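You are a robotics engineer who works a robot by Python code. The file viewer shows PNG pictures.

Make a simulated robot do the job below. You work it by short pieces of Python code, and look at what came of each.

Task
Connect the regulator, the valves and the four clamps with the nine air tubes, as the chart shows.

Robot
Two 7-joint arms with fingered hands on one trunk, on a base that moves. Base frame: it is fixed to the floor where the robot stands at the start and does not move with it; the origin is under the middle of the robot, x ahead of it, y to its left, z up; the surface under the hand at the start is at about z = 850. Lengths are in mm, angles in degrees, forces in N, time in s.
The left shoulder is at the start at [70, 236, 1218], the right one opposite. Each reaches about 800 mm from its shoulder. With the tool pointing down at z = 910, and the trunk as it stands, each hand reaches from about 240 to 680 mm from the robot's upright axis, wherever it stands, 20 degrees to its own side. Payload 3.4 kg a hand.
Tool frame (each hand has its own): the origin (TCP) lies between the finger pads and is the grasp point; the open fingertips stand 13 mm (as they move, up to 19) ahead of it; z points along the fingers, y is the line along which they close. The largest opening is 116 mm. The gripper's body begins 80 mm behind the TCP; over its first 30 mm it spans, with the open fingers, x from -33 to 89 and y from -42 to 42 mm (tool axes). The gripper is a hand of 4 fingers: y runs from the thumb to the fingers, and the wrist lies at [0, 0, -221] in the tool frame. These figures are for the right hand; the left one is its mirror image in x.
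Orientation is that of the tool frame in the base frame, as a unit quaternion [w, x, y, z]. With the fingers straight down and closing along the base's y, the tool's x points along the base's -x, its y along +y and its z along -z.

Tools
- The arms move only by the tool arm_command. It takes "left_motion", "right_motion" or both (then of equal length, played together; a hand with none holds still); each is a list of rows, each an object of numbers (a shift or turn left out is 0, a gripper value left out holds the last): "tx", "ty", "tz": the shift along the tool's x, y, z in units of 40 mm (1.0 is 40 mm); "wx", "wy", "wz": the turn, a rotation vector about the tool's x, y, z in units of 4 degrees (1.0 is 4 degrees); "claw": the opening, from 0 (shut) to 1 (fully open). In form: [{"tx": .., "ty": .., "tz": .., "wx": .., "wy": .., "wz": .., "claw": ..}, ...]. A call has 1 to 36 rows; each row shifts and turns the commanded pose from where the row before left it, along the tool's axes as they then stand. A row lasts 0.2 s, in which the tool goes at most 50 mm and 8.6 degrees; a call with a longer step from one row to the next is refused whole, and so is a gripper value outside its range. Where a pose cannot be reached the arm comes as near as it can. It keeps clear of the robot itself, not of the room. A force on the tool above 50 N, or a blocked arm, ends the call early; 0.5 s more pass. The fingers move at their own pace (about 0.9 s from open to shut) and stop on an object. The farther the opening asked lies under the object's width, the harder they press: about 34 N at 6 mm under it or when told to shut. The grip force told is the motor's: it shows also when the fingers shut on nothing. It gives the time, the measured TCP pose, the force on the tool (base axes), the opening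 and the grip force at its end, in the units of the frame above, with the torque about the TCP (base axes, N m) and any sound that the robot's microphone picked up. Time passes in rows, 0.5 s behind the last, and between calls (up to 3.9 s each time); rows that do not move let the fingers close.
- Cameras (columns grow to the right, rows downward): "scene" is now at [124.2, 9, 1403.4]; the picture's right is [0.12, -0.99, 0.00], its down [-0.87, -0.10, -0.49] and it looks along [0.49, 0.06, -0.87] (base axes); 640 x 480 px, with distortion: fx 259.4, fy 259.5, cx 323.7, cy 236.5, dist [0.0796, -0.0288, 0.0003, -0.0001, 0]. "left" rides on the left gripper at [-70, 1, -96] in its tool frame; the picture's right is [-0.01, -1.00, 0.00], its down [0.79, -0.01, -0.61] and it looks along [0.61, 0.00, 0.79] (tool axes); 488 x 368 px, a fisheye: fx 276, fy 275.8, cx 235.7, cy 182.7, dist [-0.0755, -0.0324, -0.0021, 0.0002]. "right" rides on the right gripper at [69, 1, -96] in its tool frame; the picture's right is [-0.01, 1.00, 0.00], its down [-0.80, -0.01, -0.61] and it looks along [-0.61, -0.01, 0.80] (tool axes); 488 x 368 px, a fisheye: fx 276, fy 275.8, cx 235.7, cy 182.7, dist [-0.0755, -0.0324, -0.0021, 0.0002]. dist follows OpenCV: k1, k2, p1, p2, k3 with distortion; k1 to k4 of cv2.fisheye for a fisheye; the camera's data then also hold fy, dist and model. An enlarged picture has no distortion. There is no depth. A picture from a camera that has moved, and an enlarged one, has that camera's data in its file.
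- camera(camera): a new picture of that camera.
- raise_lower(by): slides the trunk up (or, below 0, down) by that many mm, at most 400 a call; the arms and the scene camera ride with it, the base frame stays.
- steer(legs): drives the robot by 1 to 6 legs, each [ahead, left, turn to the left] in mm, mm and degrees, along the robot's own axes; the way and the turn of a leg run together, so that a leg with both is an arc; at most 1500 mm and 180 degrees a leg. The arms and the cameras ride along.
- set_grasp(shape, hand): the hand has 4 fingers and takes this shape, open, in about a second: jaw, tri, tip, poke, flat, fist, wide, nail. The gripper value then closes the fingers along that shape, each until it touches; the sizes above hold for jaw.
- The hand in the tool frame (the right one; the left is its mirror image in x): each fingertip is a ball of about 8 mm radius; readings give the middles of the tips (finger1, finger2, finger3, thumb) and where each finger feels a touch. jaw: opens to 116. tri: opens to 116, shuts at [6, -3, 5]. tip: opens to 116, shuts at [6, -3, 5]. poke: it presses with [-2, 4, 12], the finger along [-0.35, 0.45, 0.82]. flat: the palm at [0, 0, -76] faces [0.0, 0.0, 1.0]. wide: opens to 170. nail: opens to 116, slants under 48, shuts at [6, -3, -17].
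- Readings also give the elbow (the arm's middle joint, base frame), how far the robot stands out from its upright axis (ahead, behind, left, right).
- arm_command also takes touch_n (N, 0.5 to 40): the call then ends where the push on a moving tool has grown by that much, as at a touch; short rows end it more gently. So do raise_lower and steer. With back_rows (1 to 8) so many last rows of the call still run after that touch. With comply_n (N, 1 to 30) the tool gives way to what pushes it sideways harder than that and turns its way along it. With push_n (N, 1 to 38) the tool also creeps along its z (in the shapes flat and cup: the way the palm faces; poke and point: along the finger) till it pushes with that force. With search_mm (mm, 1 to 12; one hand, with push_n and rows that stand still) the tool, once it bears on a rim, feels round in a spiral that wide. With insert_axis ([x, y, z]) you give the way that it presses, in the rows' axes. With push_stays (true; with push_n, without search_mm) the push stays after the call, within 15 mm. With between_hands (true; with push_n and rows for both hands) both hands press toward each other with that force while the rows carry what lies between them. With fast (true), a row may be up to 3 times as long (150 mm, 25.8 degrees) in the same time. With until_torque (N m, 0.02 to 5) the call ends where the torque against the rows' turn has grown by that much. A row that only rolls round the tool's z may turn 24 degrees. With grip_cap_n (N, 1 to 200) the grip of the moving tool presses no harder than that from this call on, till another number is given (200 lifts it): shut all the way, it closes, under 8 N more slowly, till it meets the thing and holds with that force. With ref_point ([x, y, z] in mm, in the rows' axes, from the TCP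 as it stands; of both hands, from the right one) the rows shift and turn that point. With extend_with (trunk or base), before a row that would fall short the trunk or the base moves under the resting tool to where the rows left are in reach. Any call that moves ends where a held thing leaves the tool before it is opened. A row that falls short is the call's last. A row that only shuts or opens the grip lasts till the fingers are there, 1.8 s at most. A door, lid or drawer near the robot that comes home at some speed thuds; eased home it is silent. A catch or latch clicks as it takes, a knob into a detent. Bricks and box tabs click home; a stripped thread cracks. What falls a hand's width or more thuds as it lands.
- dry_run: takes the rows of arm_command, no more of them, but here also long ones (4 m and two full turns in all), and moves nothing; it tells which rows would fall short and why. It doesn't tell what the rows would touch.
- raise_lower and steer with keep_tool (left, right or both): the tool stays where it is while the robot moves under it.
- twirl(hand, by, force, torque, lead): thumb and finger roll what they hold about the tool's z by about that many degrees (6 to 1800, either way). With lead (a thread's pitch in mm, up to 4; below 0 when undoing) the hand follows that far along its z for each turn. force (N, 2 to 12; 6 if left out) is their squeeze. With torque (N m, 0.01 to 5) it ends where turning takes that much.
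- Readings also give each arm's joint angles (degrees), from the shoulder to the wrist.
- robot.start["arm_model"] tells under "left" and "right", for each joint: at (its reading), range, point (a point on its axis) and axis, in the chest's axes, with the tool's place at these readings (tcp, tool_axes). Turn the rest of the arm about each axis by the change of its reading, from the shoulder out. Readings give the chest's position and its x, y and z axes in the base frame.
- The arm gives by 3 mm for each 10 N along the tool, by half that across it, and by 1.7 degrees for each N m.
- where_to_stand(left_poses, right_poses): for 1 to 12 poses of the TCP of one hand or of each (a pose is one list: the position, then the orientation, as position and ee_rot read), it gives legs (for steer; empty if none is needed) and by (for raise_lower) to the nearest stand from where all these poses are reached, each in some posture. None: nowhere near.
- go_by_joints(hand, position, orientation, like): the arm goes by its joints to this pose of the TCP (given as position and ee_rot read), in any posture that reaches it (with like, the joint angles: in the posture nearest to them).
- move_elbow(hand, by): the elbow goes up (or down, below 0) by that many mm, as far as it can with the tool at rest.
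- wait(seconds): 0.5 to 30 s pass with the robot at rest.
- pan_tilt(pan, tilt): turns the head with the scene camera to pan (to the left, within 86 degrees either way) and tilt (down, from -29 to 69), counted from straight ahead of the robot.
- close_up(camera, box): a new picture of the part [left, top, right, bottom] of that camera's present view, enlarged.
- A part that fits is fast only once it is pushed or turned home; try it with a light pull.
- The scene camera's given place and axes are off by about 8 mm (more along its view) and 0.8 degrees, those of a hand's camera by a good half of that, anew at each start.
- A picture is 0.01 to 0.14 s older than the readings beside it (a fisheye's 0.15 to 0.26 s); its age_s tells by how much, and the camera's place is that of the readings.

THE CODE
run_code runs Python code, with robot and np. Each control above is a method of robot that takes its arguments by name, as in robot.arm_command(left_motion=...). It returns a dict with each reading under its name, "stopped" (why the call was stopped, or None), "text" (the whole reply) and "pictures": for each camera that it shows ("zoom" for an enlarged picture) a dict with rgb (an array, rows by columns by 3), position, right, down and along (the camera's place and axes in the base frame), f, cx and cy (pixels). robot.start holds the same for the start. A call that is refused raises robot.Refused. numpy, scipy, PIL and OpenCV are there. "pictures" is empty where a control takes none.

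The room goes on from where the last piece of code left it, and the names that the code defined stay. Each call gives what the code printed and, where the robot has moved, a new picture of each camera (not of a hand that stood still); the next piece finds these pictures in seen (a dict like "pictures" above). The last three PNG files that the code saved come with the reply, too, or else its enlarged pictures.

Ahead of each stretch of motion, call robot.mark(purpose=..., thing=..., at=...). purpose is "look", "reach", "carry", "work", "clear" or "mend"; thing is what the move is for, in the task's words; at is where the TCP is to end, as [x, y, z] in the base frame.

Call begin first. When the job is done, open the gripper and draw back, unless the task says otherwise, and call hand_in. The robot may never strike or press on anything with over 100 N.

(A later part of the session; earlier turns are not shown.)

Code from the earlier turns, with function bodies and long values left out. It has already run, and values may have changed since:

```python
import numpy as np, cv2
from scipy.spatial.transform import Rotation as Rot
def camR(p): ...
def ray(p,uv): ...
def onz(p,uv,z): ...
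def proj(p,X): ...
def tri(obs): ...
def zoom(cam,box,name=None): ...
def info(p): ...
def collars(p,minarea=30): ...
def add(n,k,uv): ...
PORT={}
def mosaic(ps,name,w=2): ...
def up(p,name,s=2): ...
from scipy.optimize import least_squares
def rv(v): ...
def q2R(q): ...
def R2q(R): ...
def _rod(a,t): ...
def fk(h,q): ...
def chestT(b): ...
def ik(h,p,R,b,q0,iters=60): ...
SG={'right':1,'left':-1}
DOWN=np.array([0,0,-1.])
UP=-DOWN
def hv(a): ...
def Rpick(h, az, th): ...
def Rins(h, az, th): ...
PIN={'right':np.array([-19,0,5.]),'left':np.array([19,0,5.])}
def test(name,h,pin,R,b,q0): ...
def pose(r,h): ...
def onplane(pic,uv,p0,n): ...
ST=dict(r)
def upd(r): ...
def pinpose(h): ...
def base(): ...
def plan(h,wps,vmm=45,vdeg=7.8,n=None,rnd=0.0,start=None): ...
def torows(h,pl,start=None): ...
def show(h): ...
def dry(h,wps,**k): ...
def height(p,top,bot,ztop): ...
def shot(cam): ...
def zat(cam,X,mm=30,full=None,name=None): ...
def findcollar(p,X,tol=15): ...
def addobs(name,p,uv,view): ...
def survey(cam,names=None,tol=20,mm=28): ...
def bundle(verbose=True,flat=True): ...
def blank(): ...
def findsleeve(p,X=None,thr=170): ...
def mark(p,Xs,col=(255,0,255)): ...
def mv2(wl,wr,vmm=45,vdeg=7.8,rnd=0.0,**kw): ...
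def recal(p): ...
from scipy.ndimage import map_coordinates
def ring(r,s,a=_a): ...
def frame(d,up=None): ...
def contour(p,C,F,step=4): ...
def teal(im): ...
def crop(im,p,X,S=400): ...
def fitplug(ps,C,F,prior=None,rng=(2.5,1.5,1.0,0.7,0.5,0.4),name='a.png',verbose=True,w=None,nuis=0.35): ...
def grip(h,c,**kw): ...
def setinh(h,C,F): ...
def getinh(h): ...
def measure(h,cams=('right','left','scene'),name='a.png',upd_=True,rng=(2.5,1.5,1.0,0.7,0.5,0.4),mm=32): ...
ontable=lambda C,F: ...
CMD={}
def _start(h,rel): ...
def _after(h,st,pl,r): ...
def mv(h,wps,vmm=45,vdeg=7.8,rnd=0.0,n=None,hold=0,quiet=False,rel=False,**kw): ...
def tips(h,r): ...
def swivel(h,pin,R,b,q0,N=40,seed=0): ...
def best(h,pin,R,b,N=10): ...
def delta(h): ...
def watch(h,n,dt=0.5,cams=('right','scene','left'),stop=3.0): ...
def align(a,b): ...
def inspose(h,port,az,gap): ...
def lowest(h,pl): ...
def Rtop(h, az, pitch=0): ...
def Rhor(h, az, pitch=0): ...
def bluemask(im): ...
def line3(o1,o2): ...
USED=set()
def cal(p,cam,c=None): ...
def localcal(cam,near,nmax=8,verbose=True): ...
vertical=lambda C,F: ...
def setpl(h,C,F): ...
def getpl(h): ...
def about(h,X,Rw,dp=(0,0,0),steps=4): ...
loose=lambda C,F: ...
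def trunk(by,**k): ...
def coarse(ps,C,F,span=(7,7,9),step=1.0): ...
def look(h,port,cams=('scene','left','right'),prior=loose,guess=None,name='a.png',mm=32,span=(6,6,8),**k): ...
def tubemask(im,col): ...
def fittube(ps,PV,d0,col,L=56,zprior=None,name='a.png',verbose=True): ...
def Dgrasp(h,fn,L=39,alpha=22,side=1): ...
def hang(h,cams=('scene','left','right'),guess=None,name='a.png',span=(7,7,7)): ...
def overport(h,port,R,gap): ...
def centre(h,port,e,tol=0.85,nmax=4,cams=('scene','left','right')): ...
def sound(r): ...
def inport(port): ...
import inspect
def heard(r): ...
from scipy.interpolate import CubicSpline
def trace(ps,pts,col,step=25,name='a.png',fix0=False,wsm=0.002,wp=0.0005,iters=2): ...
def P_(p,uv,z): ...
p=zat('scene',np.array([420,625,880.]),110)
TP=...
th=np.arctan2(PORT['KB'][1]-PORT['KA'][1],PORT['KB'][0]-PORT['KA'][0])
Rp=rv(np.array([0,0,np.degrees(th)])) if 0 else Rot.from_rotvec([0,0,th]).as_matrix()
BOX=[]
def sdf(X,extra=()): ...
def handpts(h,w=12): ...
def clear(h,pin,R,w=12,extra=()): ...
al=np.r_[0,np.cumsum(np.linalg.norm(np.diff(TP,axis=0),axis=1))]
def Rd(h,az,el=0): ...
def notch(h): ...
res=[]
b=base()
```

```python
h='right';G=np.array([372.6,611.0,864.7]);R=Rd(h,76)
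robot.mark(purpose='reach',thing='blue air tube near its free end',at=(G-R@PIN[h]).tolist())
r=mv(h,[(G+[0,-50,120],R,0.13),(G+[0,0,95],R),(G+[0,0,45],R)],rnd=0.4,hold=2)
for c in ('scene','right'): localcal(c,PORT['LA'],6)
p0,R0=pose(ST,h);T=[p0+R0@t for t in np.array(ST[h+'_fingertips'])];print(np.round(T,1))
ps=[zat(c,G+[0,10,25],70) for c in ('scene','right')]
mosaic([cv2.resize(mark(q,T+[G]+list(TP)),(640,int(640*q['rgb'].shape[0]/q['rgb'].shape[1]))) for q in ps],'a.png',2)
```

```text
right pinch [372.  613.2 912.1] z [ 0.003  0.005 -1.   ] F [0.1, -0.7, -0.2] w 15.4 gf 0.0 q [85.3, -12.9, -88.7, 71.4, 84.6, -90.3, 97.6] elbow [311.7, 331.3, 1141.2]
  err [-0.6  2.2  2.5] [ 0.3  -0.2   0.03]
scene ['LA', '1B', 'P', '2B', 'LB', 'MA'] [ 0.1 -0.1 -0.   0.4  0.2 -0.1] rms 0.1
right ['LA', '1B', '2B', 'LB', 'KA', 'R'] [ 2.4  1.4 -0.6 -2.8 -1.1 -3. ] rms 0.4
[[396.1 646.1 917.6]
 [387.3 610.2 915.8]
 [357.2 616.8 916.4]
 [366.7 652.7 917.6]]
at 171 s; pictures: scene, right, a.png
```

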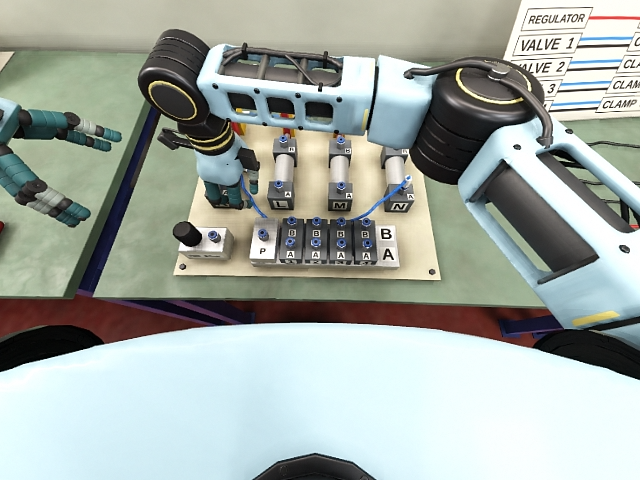

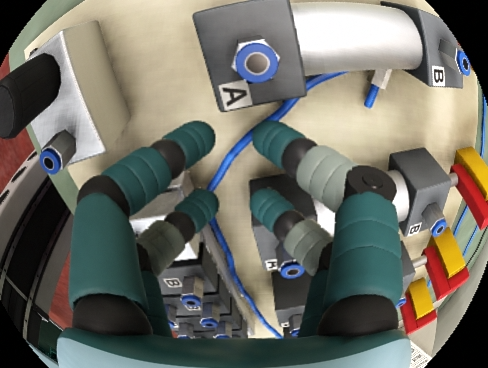

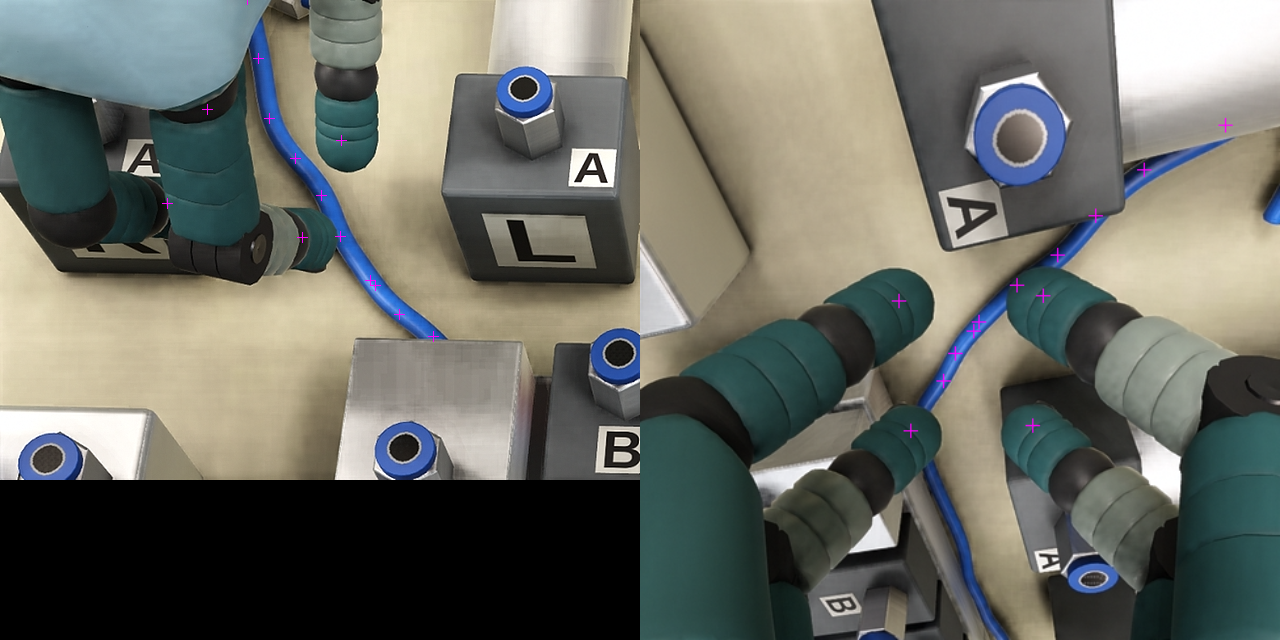

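```python
r=mv(h,[(G+[0,-0.5,0],R)],rel=True,n=4,hold=1,touch_n=6)
print(r.get('right_touch'))
p,_=pinpose(h)
if p[2]<867.5:
    grip(h,0.0,grip_cap_n=12)
ps=[zat(c,G+[0,10,10],60) for c in ('scene','right')]
mosaic([cv2.resize(q['rgb'],(560,int(560*q['rgb'].shape[0]/q['rgb'].shape[1]))) for q in ps],'a.png',2)
```

```text
right pinch [374.1 608.  864.9] z [ 0.004  0.005 -1.   ] F [-0.3, -0.8, 4.3] w 15.5 gf 0.0 q [82.0, -12.7, -93.5, 70.5, 83.0, -85.4, 97.1] elbow [307.6, 327.3, 1121.4]
  err [ 1.5 -2.5  0.3] [ 0.3  -0.2  -0.06]
[None, [-21.5, 17.5, 14.0], [-20.9, -17.2, 14.1], None]
right pinch [372.5 609.5 865.1] z [-0.001  0.002 -1.   ] F [-0.9, 0.1, 8.4] w 0.1 gf 9.0 q [82.1, -13.0, -93.3, 70.0, 83.3, -85.8, 96.8] elbow [310.8, 329.2, 1121.4]
 tips [[19.4, 6.9, 7.1], [-19.0, 8.2, 6.6], [-19.1, -8.3, 6.9], [18.3, -4.6, 5.4]] touch [None, [-19.4, 8.7, 16.1], [-19.3, -11.1, 16.7], None]
at 176 s; pictures: scene, right, a.png
```

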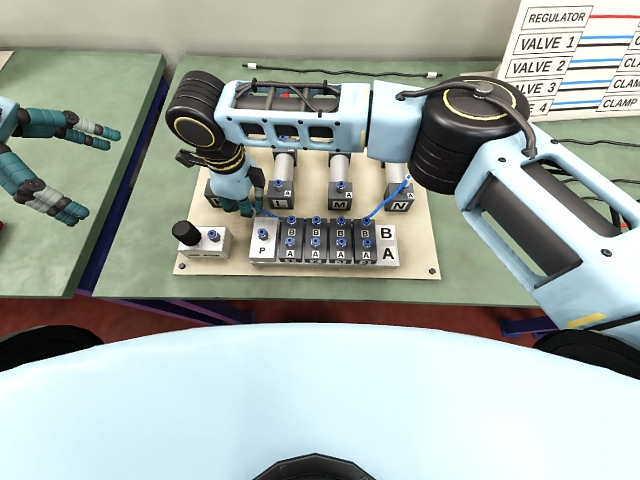

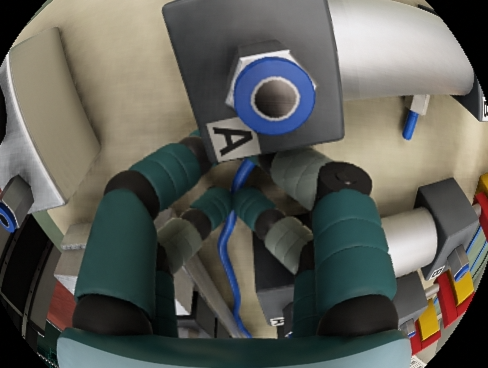

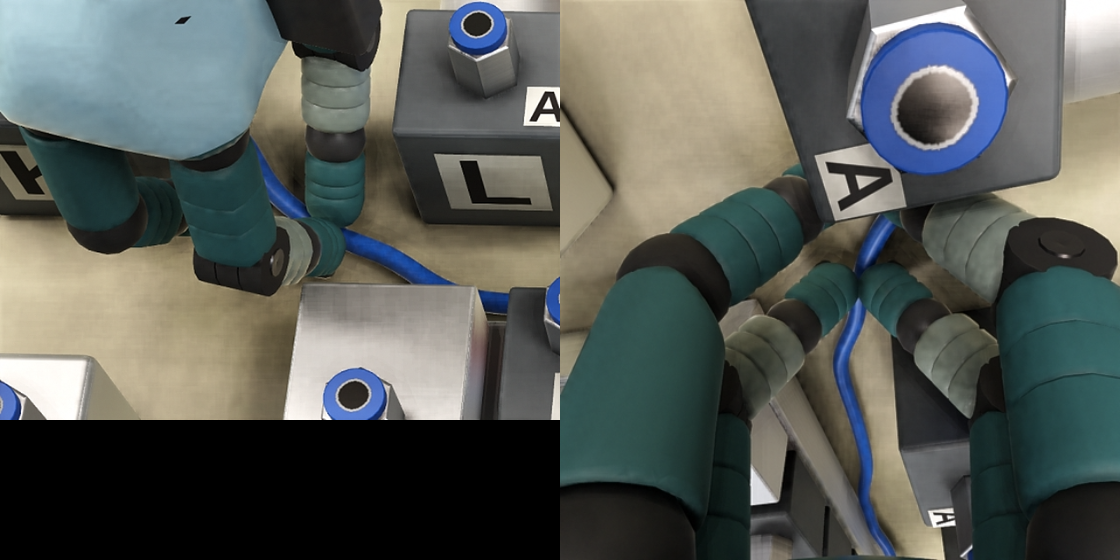

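```python
CMD[h]=pose(ST,h);p,R=pinpose(h);Gh=np.array([300,430,1020.]);Rh=Rd(h,85,38)
robot.mark(purpose='carry',thing='free end of the blue air tube, to the left hand',at=(Gh-Rh@PIN[h]).tolist())
r=mv(h,[(p+[0,0,25],R),(p+[0,-2,60],R),(np.array([355,585,1010.]),Rd(h,72,15)),(Gh,Rh)],vmm=36,rnd=0.5,hold=4);heard(r)
X=Gh+[10,85,0]
ps=[zat(c,X,110) for c in ('scene','left')]
mosaic([cv2.resize(q['rgb'],(640,int(640*q['rgb'].shape[0]/q['rgb'].shape[1]))) for q in ps],'a.png',2)
```

```text
right pinch [ 300.7  429.1 1018.7] z [ 0.056  0.617 -0.785] F [-0.5, 0.2, 0.3] w 0.1 gf 12.2 q [71.0, 58.5, -59.5, 141.0, 97.9, -68.4, 84.9] elbow [207.8, 20.0, 1122.6]
  err [ 0.7 -1.  -1.3] [ 0.28 -0.04 -0.16]
heard: None | F [-0.5, 0.2, 0.3] [-0.9, -0.9, -0.5]
at 179 s; pictures: scene, right, a.png
```

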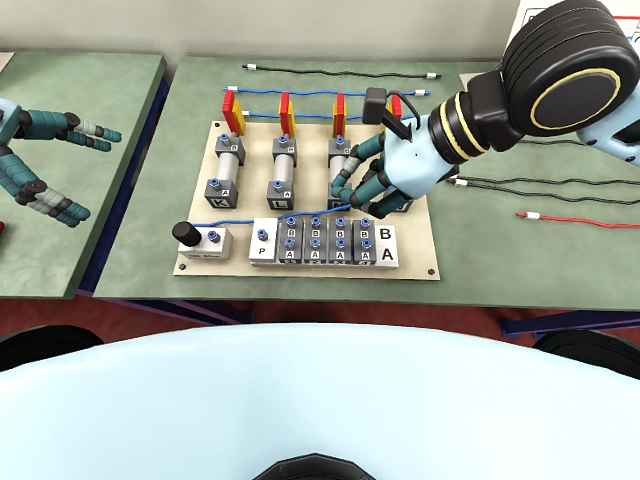

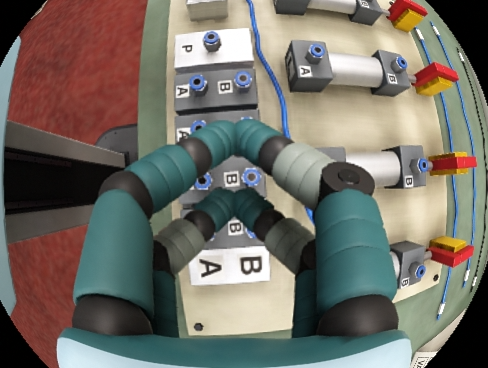

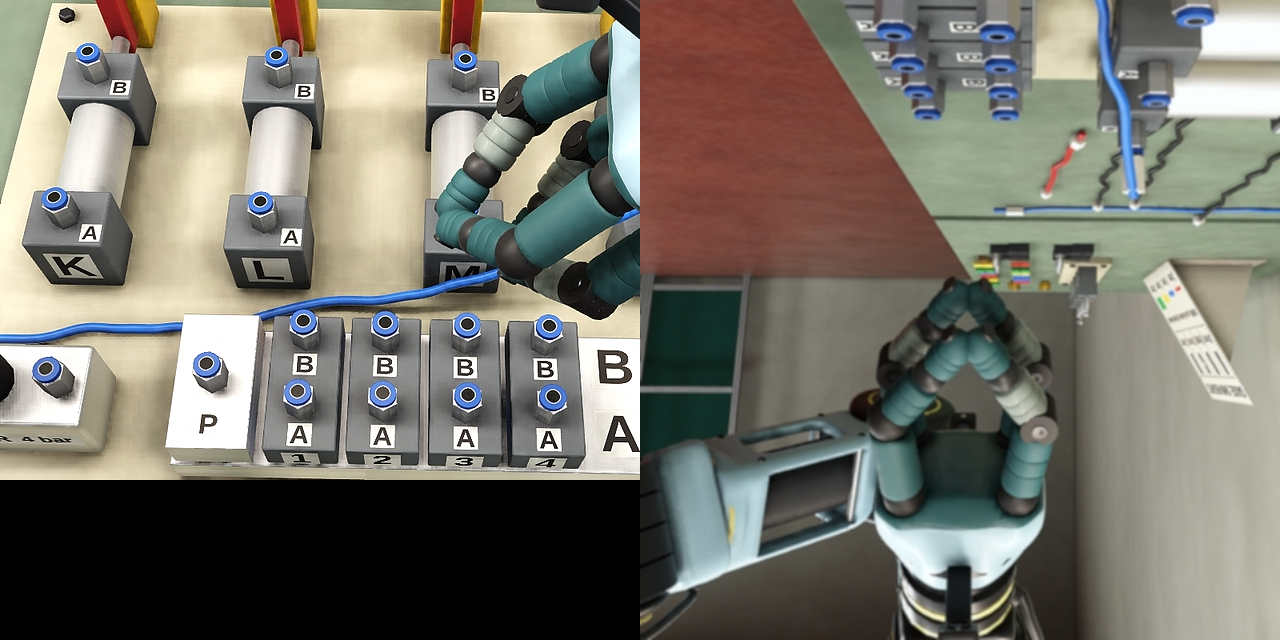

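```python
for c in ('scene','left'): localcal(c,PORT['R'],6)
X=np.array([340,740,865.])
ps=[zat(c,X,100) for c in ('scene','left')]
print([q is None for q in ps])
up(ps[0],'a.png',1);up(shot('left'),'b.png',2)
```

```text
scene ['R', 'P', 'KA', '1A', '1B', 'LA'] [-0.  -0.1 -0.   0.5  0.2 -0.1] rms 0.1
left ['P', 'KA', '1A', '1B', 'LA', '2A'] [-0.5  0.3  1.1  0.1  1.5 -0.5] rms 0.3
[False, False]
at 184 s; pictures: a.png, b.png
```

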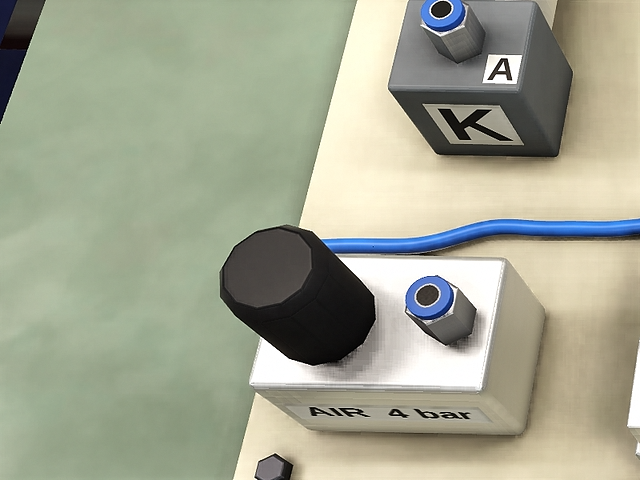

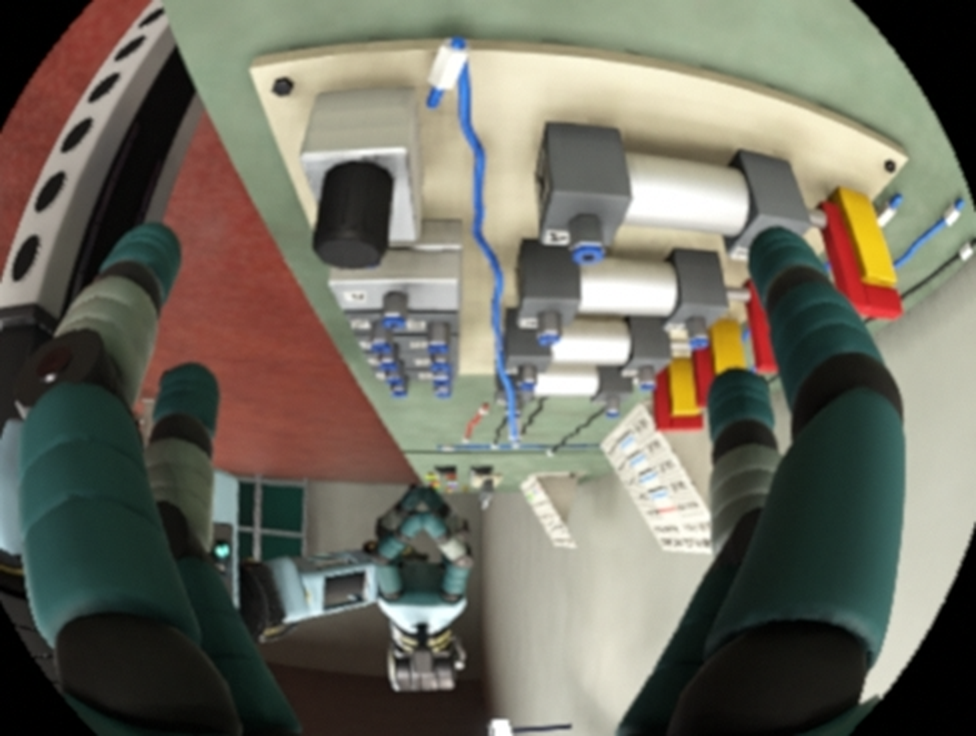

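```python
print(ST['right_fingertips'],ST['right_grip_force'])
localcal('right',PORT['2B'],6)
ps=[zat('scene',(350,600,870),200),zat('left',(345,660,870),120),zat('left',(370,430,900),110),zat('right',(350,560,870),90)]
ps=[q for q in ps if q is not None]
pl_=ps[1];full=shot('left')
g0=[onz(full,np.array(uv)/2,863.3) for uv in [(460,48),(464,110),(478,155),(478,230),(497,275),(496,320)]];print(np.round(g0))
guess=g0+[(355,480,880),(362,430,898),(375,370,928),(388.8,320.6,956)]
fn=trace(ps,guess,'blue',step=20)
for a in np.arange(0,fn.L,20): print(a,fn(a).round(0),end='; ')
up(ps[1],'b.png',2)
```

```text
[[18.6, 5.7, 5.3], [-19.4, 4.4, 5.1], [-18.7, -5.2, 4.6], [17.9, -4.8, 4.2]] 12.2
right ['1B', '3B', '1A', 'P', 'LA', 'MB'] [ 1.2  0.1 -1.2  1.2  2.3 -0.9] rms 0.3
[[336. 755. 863.]
 [337. 712. 863.]
 [345. 675. 863.]
 [345. 595. 863.]
 [361. 529. 863.]
 [364. 437. 863.]]
0.0 [342. 755. 867.]; 20.0 [339. 735. 866.]; 40.0 [339. 715. 864.]; 60.0 [341. 695. 864.]; 80.0 [345. 676. 864.]; 100.0 [345. 656. 864.]; 120.0 [345. 636. 864.]; 140.0 [346. 616. 864.]; 160.0 [346. 596. 864.]; 180.0 [350. 576. 864.]; 200.0 [356. 557. 864.]; 220.0 [361. 538. 865.]; 240.0 [364. 518. 865.]; 260.0 [363. 498. 865.]; 280.0 [362. 478. 867.]; 300.0 [363. 458. 868.]; 320.0 [363. 449. 868.]; 340.0 [363. 468. 875.]; 360.0 [363. 461. 884.]; 380.0 [364. 443. 893.]; 400.0 [367. 425. 901.]; 420.0 [372. 408. 910.]; 440.0 [379. 391. 919.]; 460.0 [381. 373. 928.]; 480.0 [383. 356. 937.]; 500.0 [385. 338. 946.]; 520.0 [387. 320. 955.];
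at 188 s; pictures: b.png
```

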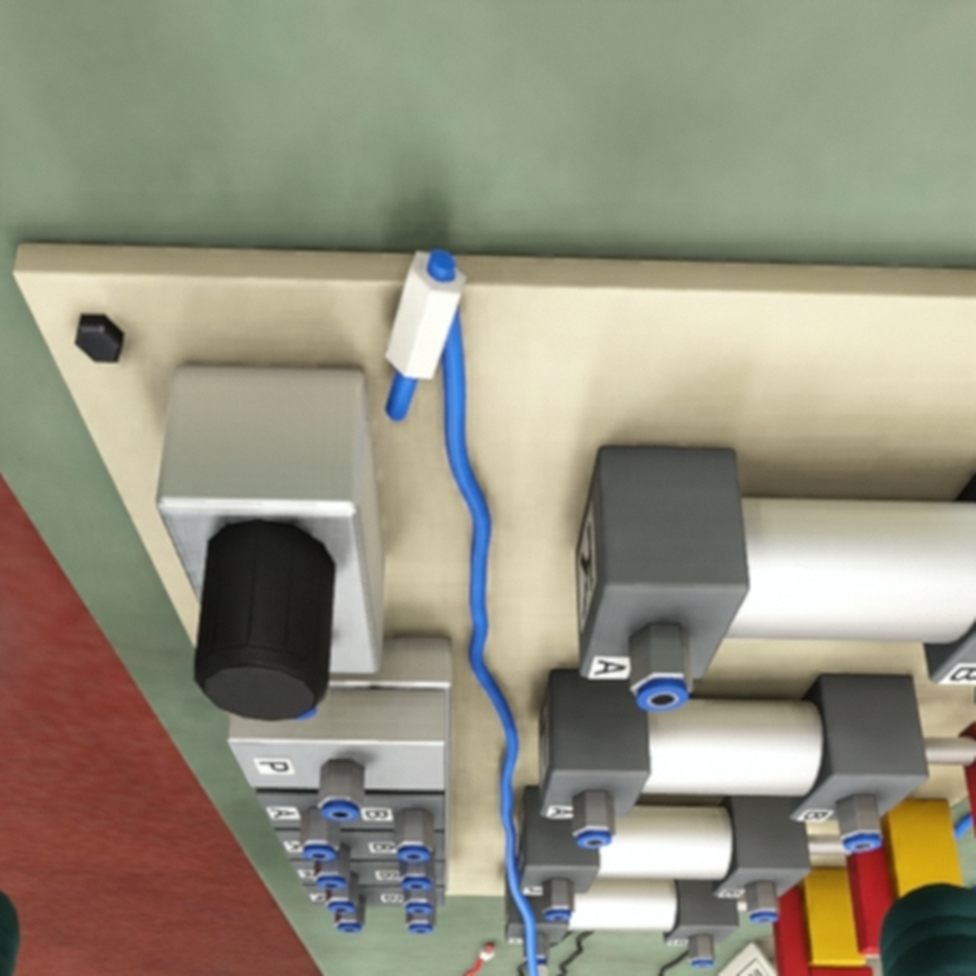

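```python
print('reg bottom',[P_(pl_,np.array(uv)/2,859.5) for uv in [(176,365),(362,370)]],'top',[P_(pl_,np.array(uv)/2,903) for uv in [(158,497),(355,503),(378,672)]])
print('plug',[P_(pl_,np.array(uv)/2,866.5) for uv in [(441,268),(412,372),(396,418)]])
BOX[-2]=(np.array([290,693,881.]),np.array([25,39,22]))
guess=g0[:4]+[(355,545,868),(359,490,880),(365,430,900),(378,370,930),(388.8,320.6,956)]
fn=trace(ps,guess,'blue',step=20,name='a.png')
for a in np.arange(0,fn.L,20): print(a,fn(a).round(0),end='; ')
res=[]
for s in np.arange(30,420,8):
    G=fn(s);G[2]=max(G[2],863.3);t=fn(s-6)-fn(s+6);a0=np.degrees(np.arctan2(t[1],t[0]));e0=np.degrees(np.arcsin(t[2]/np.linalg.norm(t)));b=[]
    for flip in(0,180):
      for da in(-30,-15,0,15,30):
        for el in(0,15,30,45):
            for roll in(-15,0,15):
                R=Rd('right',a0+flip+da,el)@Rot.from_rotvec([np.radians(roll),0,0]).as_matrix()
                c=clear('right',G+[0,0,1.5],R,16);b.append((round(float(c[0]),1),round(float(c[1]),1),flip,da,el,roll))
    b.sort(key=lambda r:-r[0]);print(s,G.round(0),round(e0),b[0],[r for r in b if r[5]==0][0])
```

```text
reg bottom [array([266., 727., 860.]), array([314., 726., 860.])] top [array([267., 730., 903.]), array([314., 728., 903.]), array([313., 650., 903.])]
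plug [array([336., 759., 866.]), array([328., 732., 866.]), array([323., 718., 866.])]
0.0 [337. 755. 869.]; 20.0 [338. 735. 866.]; 40.0 [338. 715. 865.]; 60.0 [341. 695. 864.]; 80.0 [345. 676. 864.]; 100.0 [345. 656. 864.]; 120.0 [345. 636. 864.]; 140.0 [346. 616. 864.]; 160.0 [346. 596. 865.]; 180.0 [350. 576. 865.]; 200.0 [356. 557. 867.]; 220.0 [361. 538. 870.]; 240.0 [361. 518. 874.]; 260.0 [359. 499. 878.]; 280.0 [361. 480. 883.]; 300.0 [363. 461. 890.]; 320.0 [364. 442. 896.]; 340.0 [368. 424. 903.]; 360.0 [374. 407. 912.]; 380.0 [379. 390. 921.]; 400.0 [380. 372. 931.]; 420.0 [382. 355. 940.]; 440.0 [385. 337. 949.]; 30 [338. 725. 865.] 4 (-2.3, 3.2, 0, -30, 0, 0) (-2.3, 3.2, 0, -30, 0, 0)
38 [338. 717. 865.] 3 (-5.1, -1.5, 0, 30, 0, 15) (-9.5, 2.8, 0, -30, 0, 0)
46 [339. 709. 864.] 3 (-6.3, -1.8, 180, -15, 45, -15) (-11.4, 1.2, 180, -30, 45, 0)
54 [340. 701. 864.] 2 (-6.8, -2.2, 0, 0, 0, 15) (-11.3, 0.9, 0, 30, 45, 0)
62 [341. 693. 864.] 1 (-9.8, -2.3, 180, -15, 45, -15) (-14.2, 1.7, 180, 30, 15, 0)
70 [343. 685. 864.] 0 (-10.0, -2.4, 0, 30, 30, 15) (-12.5, 1.7, 180, -30, 15, 0)
78 [345. 678. 864.] 0 (-10.4, 1.9, 180, 15, 0, 0) (-10.4, 1.9, 180, 15, 0, 0)
86 [346. 670. 864.] 0 (-5.2, 0.8, 0, 0, 45, 0) (-5.2, 0.8, 0, 0, 45, 0)
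94 [346. 662. 864.] 0 (-2.2, -2.4, 180, -30, 0, -15) (-4.9, 0.7, 0, 0, 45, 0)
102 [345. 654. 864.] 0 (-0.6, -2.4, 180, -30, 30, -15) (-5.8, 0.7, 0, 0, 45, 0)
110 [345. 646. 864.] 0 (0.7, -2.4, 180, -15, 15, -15) (-4.1, 1.3, 180, -30, 30, 0)
118 [345. 638. 864.] -1 (-1.6, -2.3, 180, -30, 30, -15) (-4.3, 1.4, 0, -30, 30, 0)
126 [346. 630. 864.] -1 (-1.2, 1.5, 0, -15, 30, 0) (-1.2, 1.5, 0, -15, 30, 0)
134 [346. 622. 864.] -1 (0.8, -2.1, 0, -30, 0, 15) (0.6, 2.2, 0, -30, 0, 0)
142 [346. 614. 864.] -1 (-1.2, 2.3, 0, -30, 0, 0) (-1.2, 2.3, 0, -30, 0, 0)
150 [346. 606. 864.] -1 (-5.7, -1.8, 0, -30, 15, -15) (-6.9, 2.3, 0, -30, 15, 0)
158 [346. 598. 865.] -1 (-10.0, -1.7, 0, 30, 30, 15) (-13.0, 2.5, 0, -30, 0, 0)
166 [347. 590. 865.] -1 (-11.1, -1.5, 0, 15, 45, 15) (-15.0, 1.5, 0, 30, 45, 0)
174 [348. 582. 865.] -2 (-12.0, -1.3, 0, 30, 45, 15) (-14.9, 1.8, 0, 30, 45, 0)
182 [351. 574. 865.] -3 (-11.7, -0.9, 0, 15, 45, 15) (-14.5, 2.1, 0, 30, 45, 0)
190 [353. 567. 866.] -4 (-11.2, -0.4, 0, 30, 45, 15) (-17.2, 2.6, 0, 30, 45, 0)
198 [356. 559. 867.] -6 (-15.9, 0.3, 0, -30, 45, 15) (-16.1, 4.5, 180, 15, 0, 0)
206 [358. 552. 868.] -8 (-14.8, 1.3, 0, -30, 45, 15) (-16.3, 5.4, 180, 15, 15, 0)
214 [360. 544. 869.] -10 (-11.1, 2.5, 180, -30, 15, -15) (-13.4, 6.6, 180, 30, 15, 0)
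222 [361. 536. 870.] -11 (-7.3, 4.0, 180, -30, 30, -15) (-11.1, 7.7, 0, 15, 30, 0)
230 [362. 528. 872.] -12 (-3.6, 5.6, 180, -30, 45, -15) (-8.0, 8.6, 0, 30, 45, 0)
238 [362. 520. 873.] -12 (-1.5, 7.2, 180, -15, 45, -15) (-6.4, 10.2, 0, 30, 45, 0)
246 [361. 513. 875.] -12 (-0.5, 8.8, 180, -15, 45, -15) (-4.8, 11.9, 180, -30, 45, 0)
254 [360. 505. 877.] -13 (0.7, 10.5, 180, -15, 45, -15) (-3.1, 13.5, 180, -30, 45, 0)
262 [359. 497. 879.] -14 (0.7, 12.4, 0, 15, 45, 15) (-3.7, 15.4, 180, -30, 45, 0)
270 [360. 489. 881.] -16 (3.9, 14.4, 0, 15, 45, 15) (-3.1, 17.5, 0, 30, 45, 0)
278 [361. 482. 883.] -17 (5.0, 16.7, 0, 15, 45, 15) (-1.1, 19.7, 0, 30, 45, 0)
286 [362. 474. 885.] -18 (4.0, 19.0, 0, 30, 45, 15) (0.9, 22.1, 0, 30, 45, 0)
294 [362. 467. 888.] -18 (3.1, 21.5, 0, 30, 45, 15) (-1.7, 25.2, 0, 30, 30, 0)
302 [363. 459. 890.] -18 (-4.9, 23.9, 0, 30, 15, 15) (-6.1, 28.1, 0, 30, 15, 0)
310 [364. 451. 893.] -19 (-9.2, 26.5, 180, 30, 15, 15) (-10.1, 29.6, 180, 30, 45, 0)
318 [364. 444. 895.] -20 (-8.5, 29.1, 180, 30, 30, 15) (-10.5, 32.2, 180, 30, 45, 0)
326 [365. 436. 898.] -21 (-6.4, 31.8, 0, -30, 0, -15) (-10.4, 36.1, 0, -30, 0, 0)
334 [366. 429. 901.] -22 (-3.8, 34.7, 0, -15, 15, -15) (-7.5, 39.0, 0, -30, 0, 0)
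342 [368. 422. 904.] -24 (-0.3, 37.9, 0, -15, 0, -15) (-4.3, 42.2, 0, -30, 0, 0)
350 [370. 415. 908.] -26 (3.1, 41.3, 180, -15, 0, 15) (0.8, 44.4, 0, -30, 45, 0)
358 [373. 408. 911.] -26 (8.2, 44.8, 180, -30, 15, 15) (6.5, 49.1, 180, -30, 0, 0)
366 [376. 402. 915.] -27 (13.8, 52.7, 180, -30, 0, 0) (13.8, 52.7, 180, -30, 0, 0)
374 [378. 395. 918.] -28 (18.4, 56.3, 180, -15, 15, 0) (18.4, 56.3, 180, -15, 15, 0)
382 [379. 388. 922.] -29 (24.2, 59.1, 180, -15, 45, 0) (24.2, 59.1, 180, -15, 45, 0)
390 [380. 381. 926.] -29 (23.8, 59.9, 0, 0, 30, -15) (21.3, 62.9, 180, 0, 45, 0)
398 [380. 374. 930.] -27 (27.7, 67.3, 0, 0, 30, 0) (27.7, 67.3, 0, 0, 30, 0)
406 [380. 367. 933.] -26 (25.8, 71.3, 0, 0, 15, 0) (25.8, 71.3, 0, 0, 15, 0)
414 [381. 360. 937.] -27 (25.1, 70.7, 0, 0, 0, 15) (24.9, 75.0, 0, 0, 0, 0)
at 188 s; pictures: none, as the robot has not moved
```

```python
ps2=[q for q in [zat('scene',(378,375,930),70),zat('left',(378,375,930),70),zat('right',(370,420,905),70)] if q is not None]
f2=trace(ps2,[(388.8,320.6,956),(378,370,930),(365,430,900)],'blue',step=25)
for a in np.arange(0,f2.L,15): print(a,f2(a).round(0),end='; ')
h='right';T=f2(55);t=f2(70)-f2(40);az=np.degrees(np.arctan2(t[1],t[0]));R=Rd(h,az,20);G=T+R[:,2]*25
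print(az,G,clear(h,G,R,28))
dry(h,[(G-R[:,2]*60,R,0.24),(G,R),(np.array([370,430,975.]),Rd(h,95,22)),(np.array([345,600,1035.]),Rd(h,95,30)),(np.array([335,660,1040.]),Rd(h,95,32))])
```

```text
0.0 [389. 321. 956.]; 15.0 [387. 334. 949.]; 30.0 [384. 347. 942.]; 45.0 [380. 360. 936.]; 60.0 [378. 373. 929.]; 75.0 [375. 386. 922.]; 90.0 [372. 399. 916.]; 105.0 [369. 412. 909.]; 120.0 [366. 425. 902.]; 102.7337475392585 [376.59657374 376.81782804 907.50175794] (np.float64(8.200966366245392), np.float64(43.76052842118452))
15 rows
every row is in reach
right fingertips at the last pose, as now bent (base frame): [[337.0, 691.0, 1062.0], [339.0, 659.0, 1042.0], [329.0, 658.0, 1042.0], [327.0, 689.0, 1062.0]]
at 191 s; pictures: scene, a.png
```

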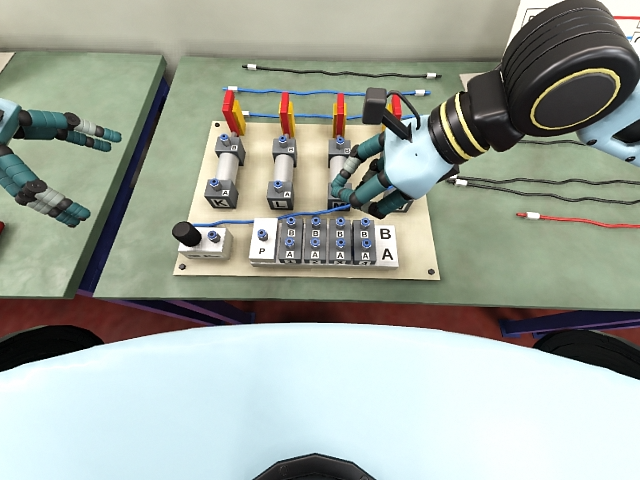

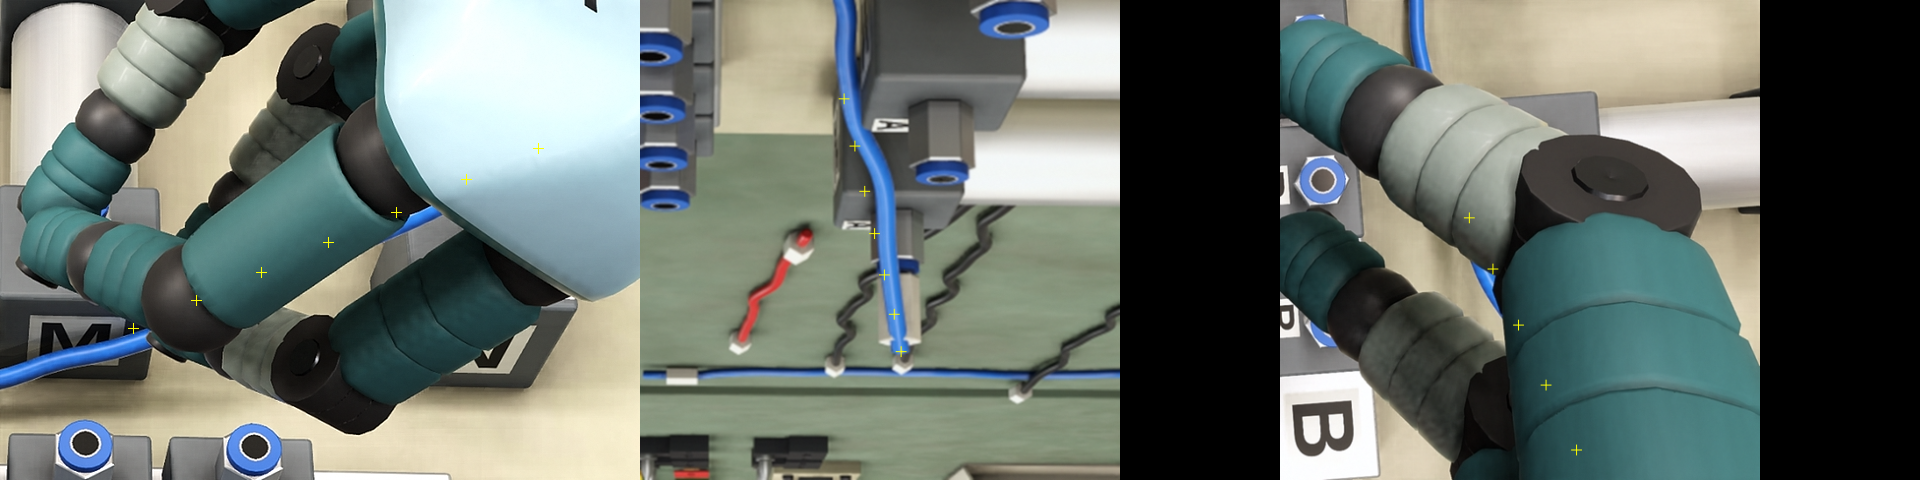

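```python
from scipy import ndimage
def trace(ps,pts,col,step=25,name='a.png',wsm=0.002,wp=0.0005,cs=(8,4,2.5)):
    ps=[p for p in ps if p is not None]
    pts=np.array(pts,float);al=np.r_[0,np.cumsum(np.linalg.norm(np.diff(pts,axis=0),axis=1))]
    n=int(al[-1]/step)+2;u=np.linspace(0,al[-1],n);P0=np.array([np.interp(u,al,pts[:,k]) for k in range(3)]).T
    s=np.linspace(0,al[-1],n*5);B=CubicSpline(u,np.eye(n),bc_type='natural')(s);T=np.gradient(P0,axis=0);Fr=np.array([frame(t/np.linalg.norm(t)) for t in T])
    Ds=[]
    for p in ps:
        m=tubemask(p['rgb'],col);d=cv2.distanceTransform(m,cv2.DIST_L2,5);d=cv2.GaussianBlur(d,(0,0),1.0)
        sk=((d>=ndimage.maximum_filter(d,3)-0.5)&(d>0.9)).astype(np.uint8)
        Ds.append(cv2.GaussianBlur(cv2.distanceTransform(1-sk,cv2.DIST_L2,5),(0,0),1.0).astype(float))
    def P(x): x=x.reshape(n,2);return P0+Fr[:,:,0]*x[:,:1]+Fr[:,:,1]*x[:,1:]
    def res(x,c):
        Q=P(x);X=B@Q;r=[]
        for p,D in zip(ps,Ds):
            uv=proj(p,X);v=map_coordinates(D,[uv[:,1],uv[:,0]],order=1,mode='nearest')*((X-p['position'])@p['along'])/p['f']
            r.append(v/np.sqrt(1+(v/c)**2))
        r+= [np.sqrt(wsm)*np.diff(Q,2,axis=0).ravel()*5,np.sqrt(wp)*x*5,np.minimum(X[:,2]-852,0)]
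        return np.concatenate(r)
    x=np.zeros(2*n)
    for c in cs: x=least_squares(res,x,args=(c,),max_nfev=40).x
    X=CubicSpline(u,P(x),bc_type='natural')(np.linspace(0,al[-1],400));a2=np.r_[0,np.cumsum(np.linalg.norm(np.diff(X,axis=0),axis=1))]
    fn=lambda a:np.array([np.interp(a,a2,X[:,k]) for k in range(3)]);fn.L=a2[-1]
    if name: mosaic([cv2.resize(mark(p,[fn(a) for a in np.arange(0,fn.L,15)],(255,255,0)),(int(p['rgb'].shape[1]*400/p['rgb'].shape[0]),400)) for p in ps],name,len(ps))
    return fn
G=G+[4,0,0];R=Rd(h,100,20)
robot.mark(purpose='reach',thing='blue air tube near clamp N, to run along it',at=(G-R@PIN[h]).tolist())
r=mv(h,[(G-R[:,2]*55,R,0.26)],hold=2)
for c in ('scene','right','left'): localcal(c,PORT['MA'],5,False)
ps2=[zat(c,(378,380,925),65) for c in ('scene','left','right')]
f2=trace(ps2,[(388.8,320.6,956),(383,370,930),(368,430,900)],'blue',step=20)
for a in np.arange(0,f2.L,15): print(a,f2(a).round(0),end='; ')
```

```text
right pinch [384.9 357.4 956.7] z [-0.064  0.341 -0.938] F [-0.9, -0.3, -0.3] w 29.4 gf 0.0 q [73.8, 51.5, -68.7, 117.8, 97.0, -85.8, 53.9] elbow [236.6, 42.1, 1120.9]
  err [ 1.  -0.9 -2.4] [0.27 0.19 0.25]
0.0 [389. 320. 956.]; 15.0 [387. 332. 947.]; 30.0 [384. 343. 936.]; 45.0 [383. 354. 926.]; 60.0 [382. 367. 919.]; 75.0 [379. 381. 913.]; 90.0 [374. 393. 907.]; 105.0 [370. 406. 901.]; 120.0 [367. 420. 895.];
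at 193 s; pictures: scene, right, a.png
```

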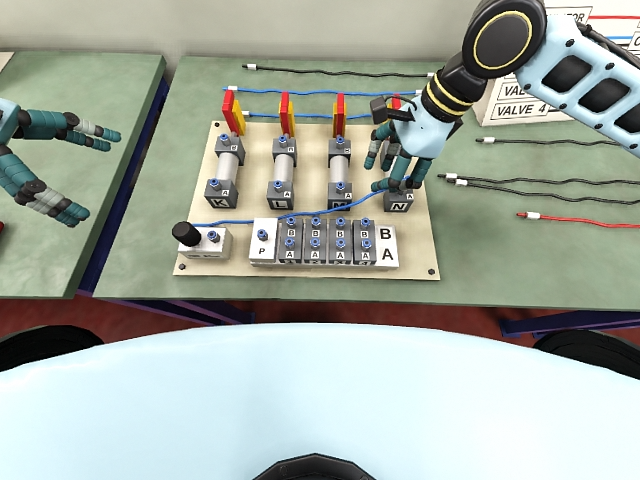

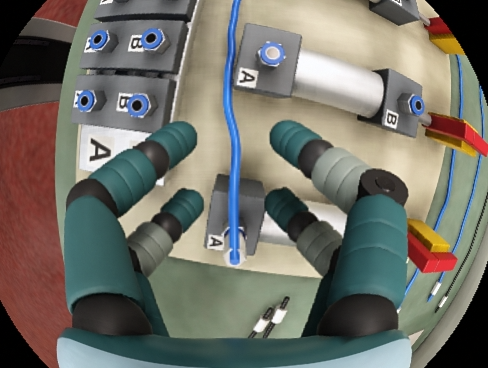

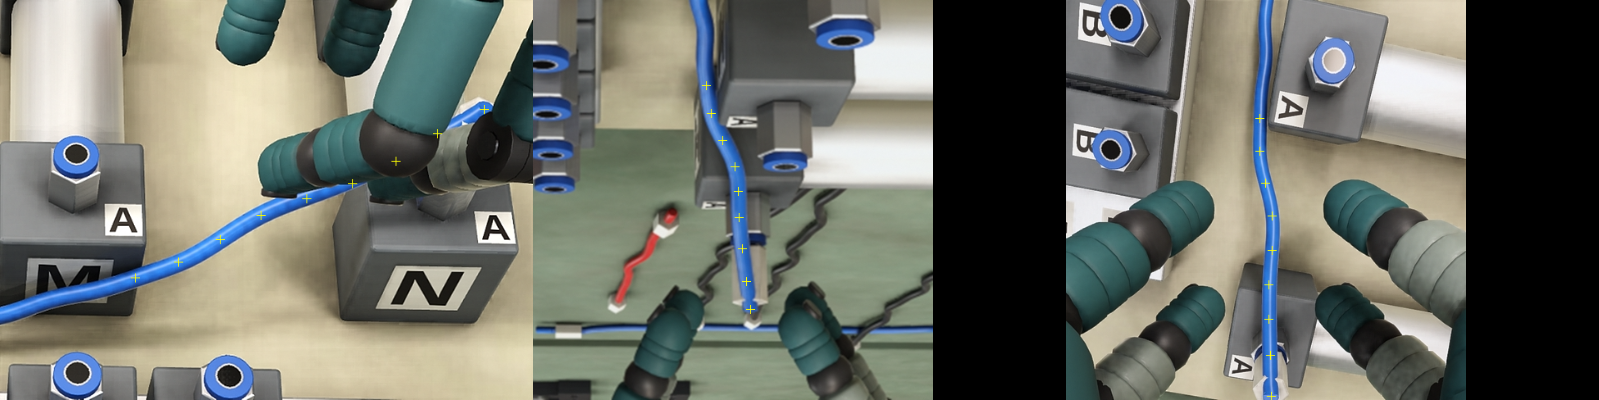

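```python
R=Rd(h,100,24);T=f2(50);G=T+R[:,2]*24;print(G,clear(h,G,R,29))
r=mv(h,[(G,R)],rel=True,n=3,quiet=False)
r=grip(h,0.0,grip_cap_n=12)
ps2=[zat(c,(378,380,920),55) for c in ('scene','left','right')]
mosaic([cv2.resize(q['rgb'],(int(q['rgb'].shape[1]*400/q['rgb'].shape[0]),400)) for q in ps2],'a.png',3)
```

```text
[380.42938672 367.67028121 901.90488386] (np.float64(10.936504533489664), np.float64(38.059065693250886))
right pinch [380.5 365.4 902. ] z [-0.067  0.399 -0.915] F [0.9, -0.5, 0.0] w 29.5 gf 0.1 q [66.2, 53.1, -71.2, 118.4, 91.9, -77.2, 51.0] elbow [220.4, 39.5, 1094.3]
  err [ 0.  -2.3  0. ] [-0.13 -0.21 -0.09]
right pinch [380.5 365.4 902.3] z [-0.067  0.399 -0.915] F [0.2, -0.3, 1.1] w 0.1 gf 11.9 q [66.3, 53.1, -71.2, 118.5, 91.9, -77.2, 51.0] elbow [220.4, 39.5, 1094.3]
 tips [[18.6, 6.9, 4.6], [-19.3, 6.0, 3.8], [-18.8, -5.7, 5.5], [18.0, -3.9, 4.2]] touch None
at 195 s; pictures: scene, right, a.png
```

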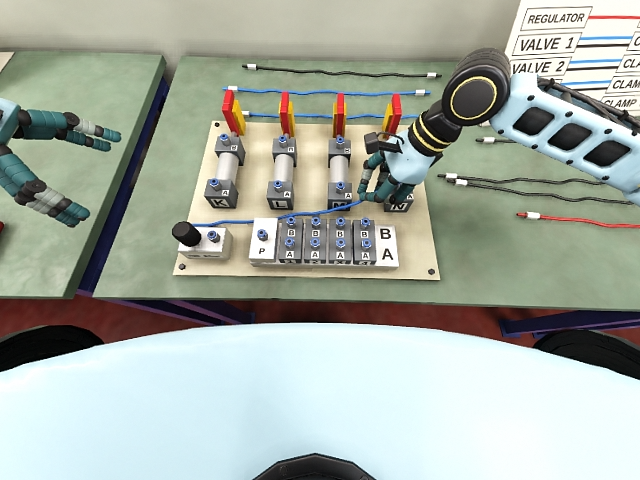

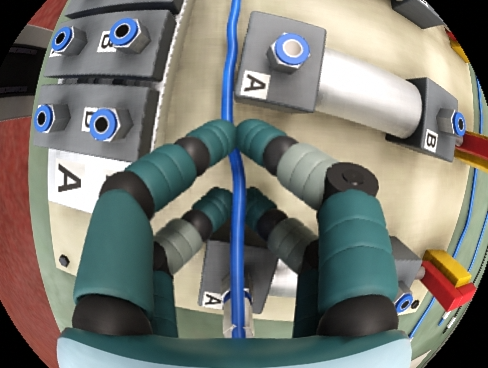

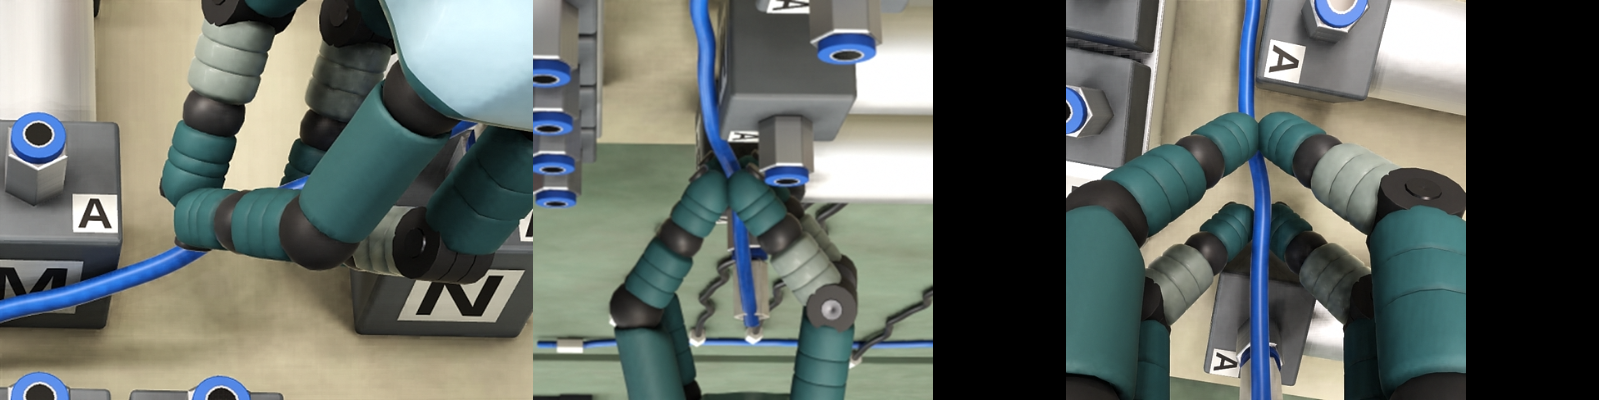

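```python
CMD[h]=pose(ST,h);Gh=np.array([343,620,1020.]);Rh=Rd(h,97,30)
robot.mark(purpose='carry',thing='free end of the blue air tube, up to the left hand',at=(Gh-Rh@PIN[h]).tolist())
r=mv(h,[(np.array([378,378,935.]),R),(np.array([370,425,965.]),R),(np.array([355,530,990.]),Rd(h,98,27)),(Gh,Rh)],vmm=28,rnd=0.5,hold=4);heard(r)
X=Gh+[0,60,-30]
ps=[zat(c,X,130) for c in ('scene','left')]
mosaic([cv2.resize(q['rgb'],(640,int(640*q['rgb'].shape[0]/q['rgb'].shape[1]))) for q in ps],'a.png',2)
```

```text
right pinch [ 342.5  621.4 1018.8] z [-0.059  0.492 -0.869] F [0.4, -2.8, -1.1] w 0.1 gf 12.1 q [83.2, 7.0, -72.2, 99.5, 89.1, -78.3, 83.6] elbow [325.0, 233.0, 1135.9]
  err [-0.4  1.5 -1.3] [-0.3   0.05 -0.35]
heard: None | F [0.4, -2.8, -1.1] [-0.3, -0.1, 0.3]
at 199 s; pictures: scene, right, a.png
```

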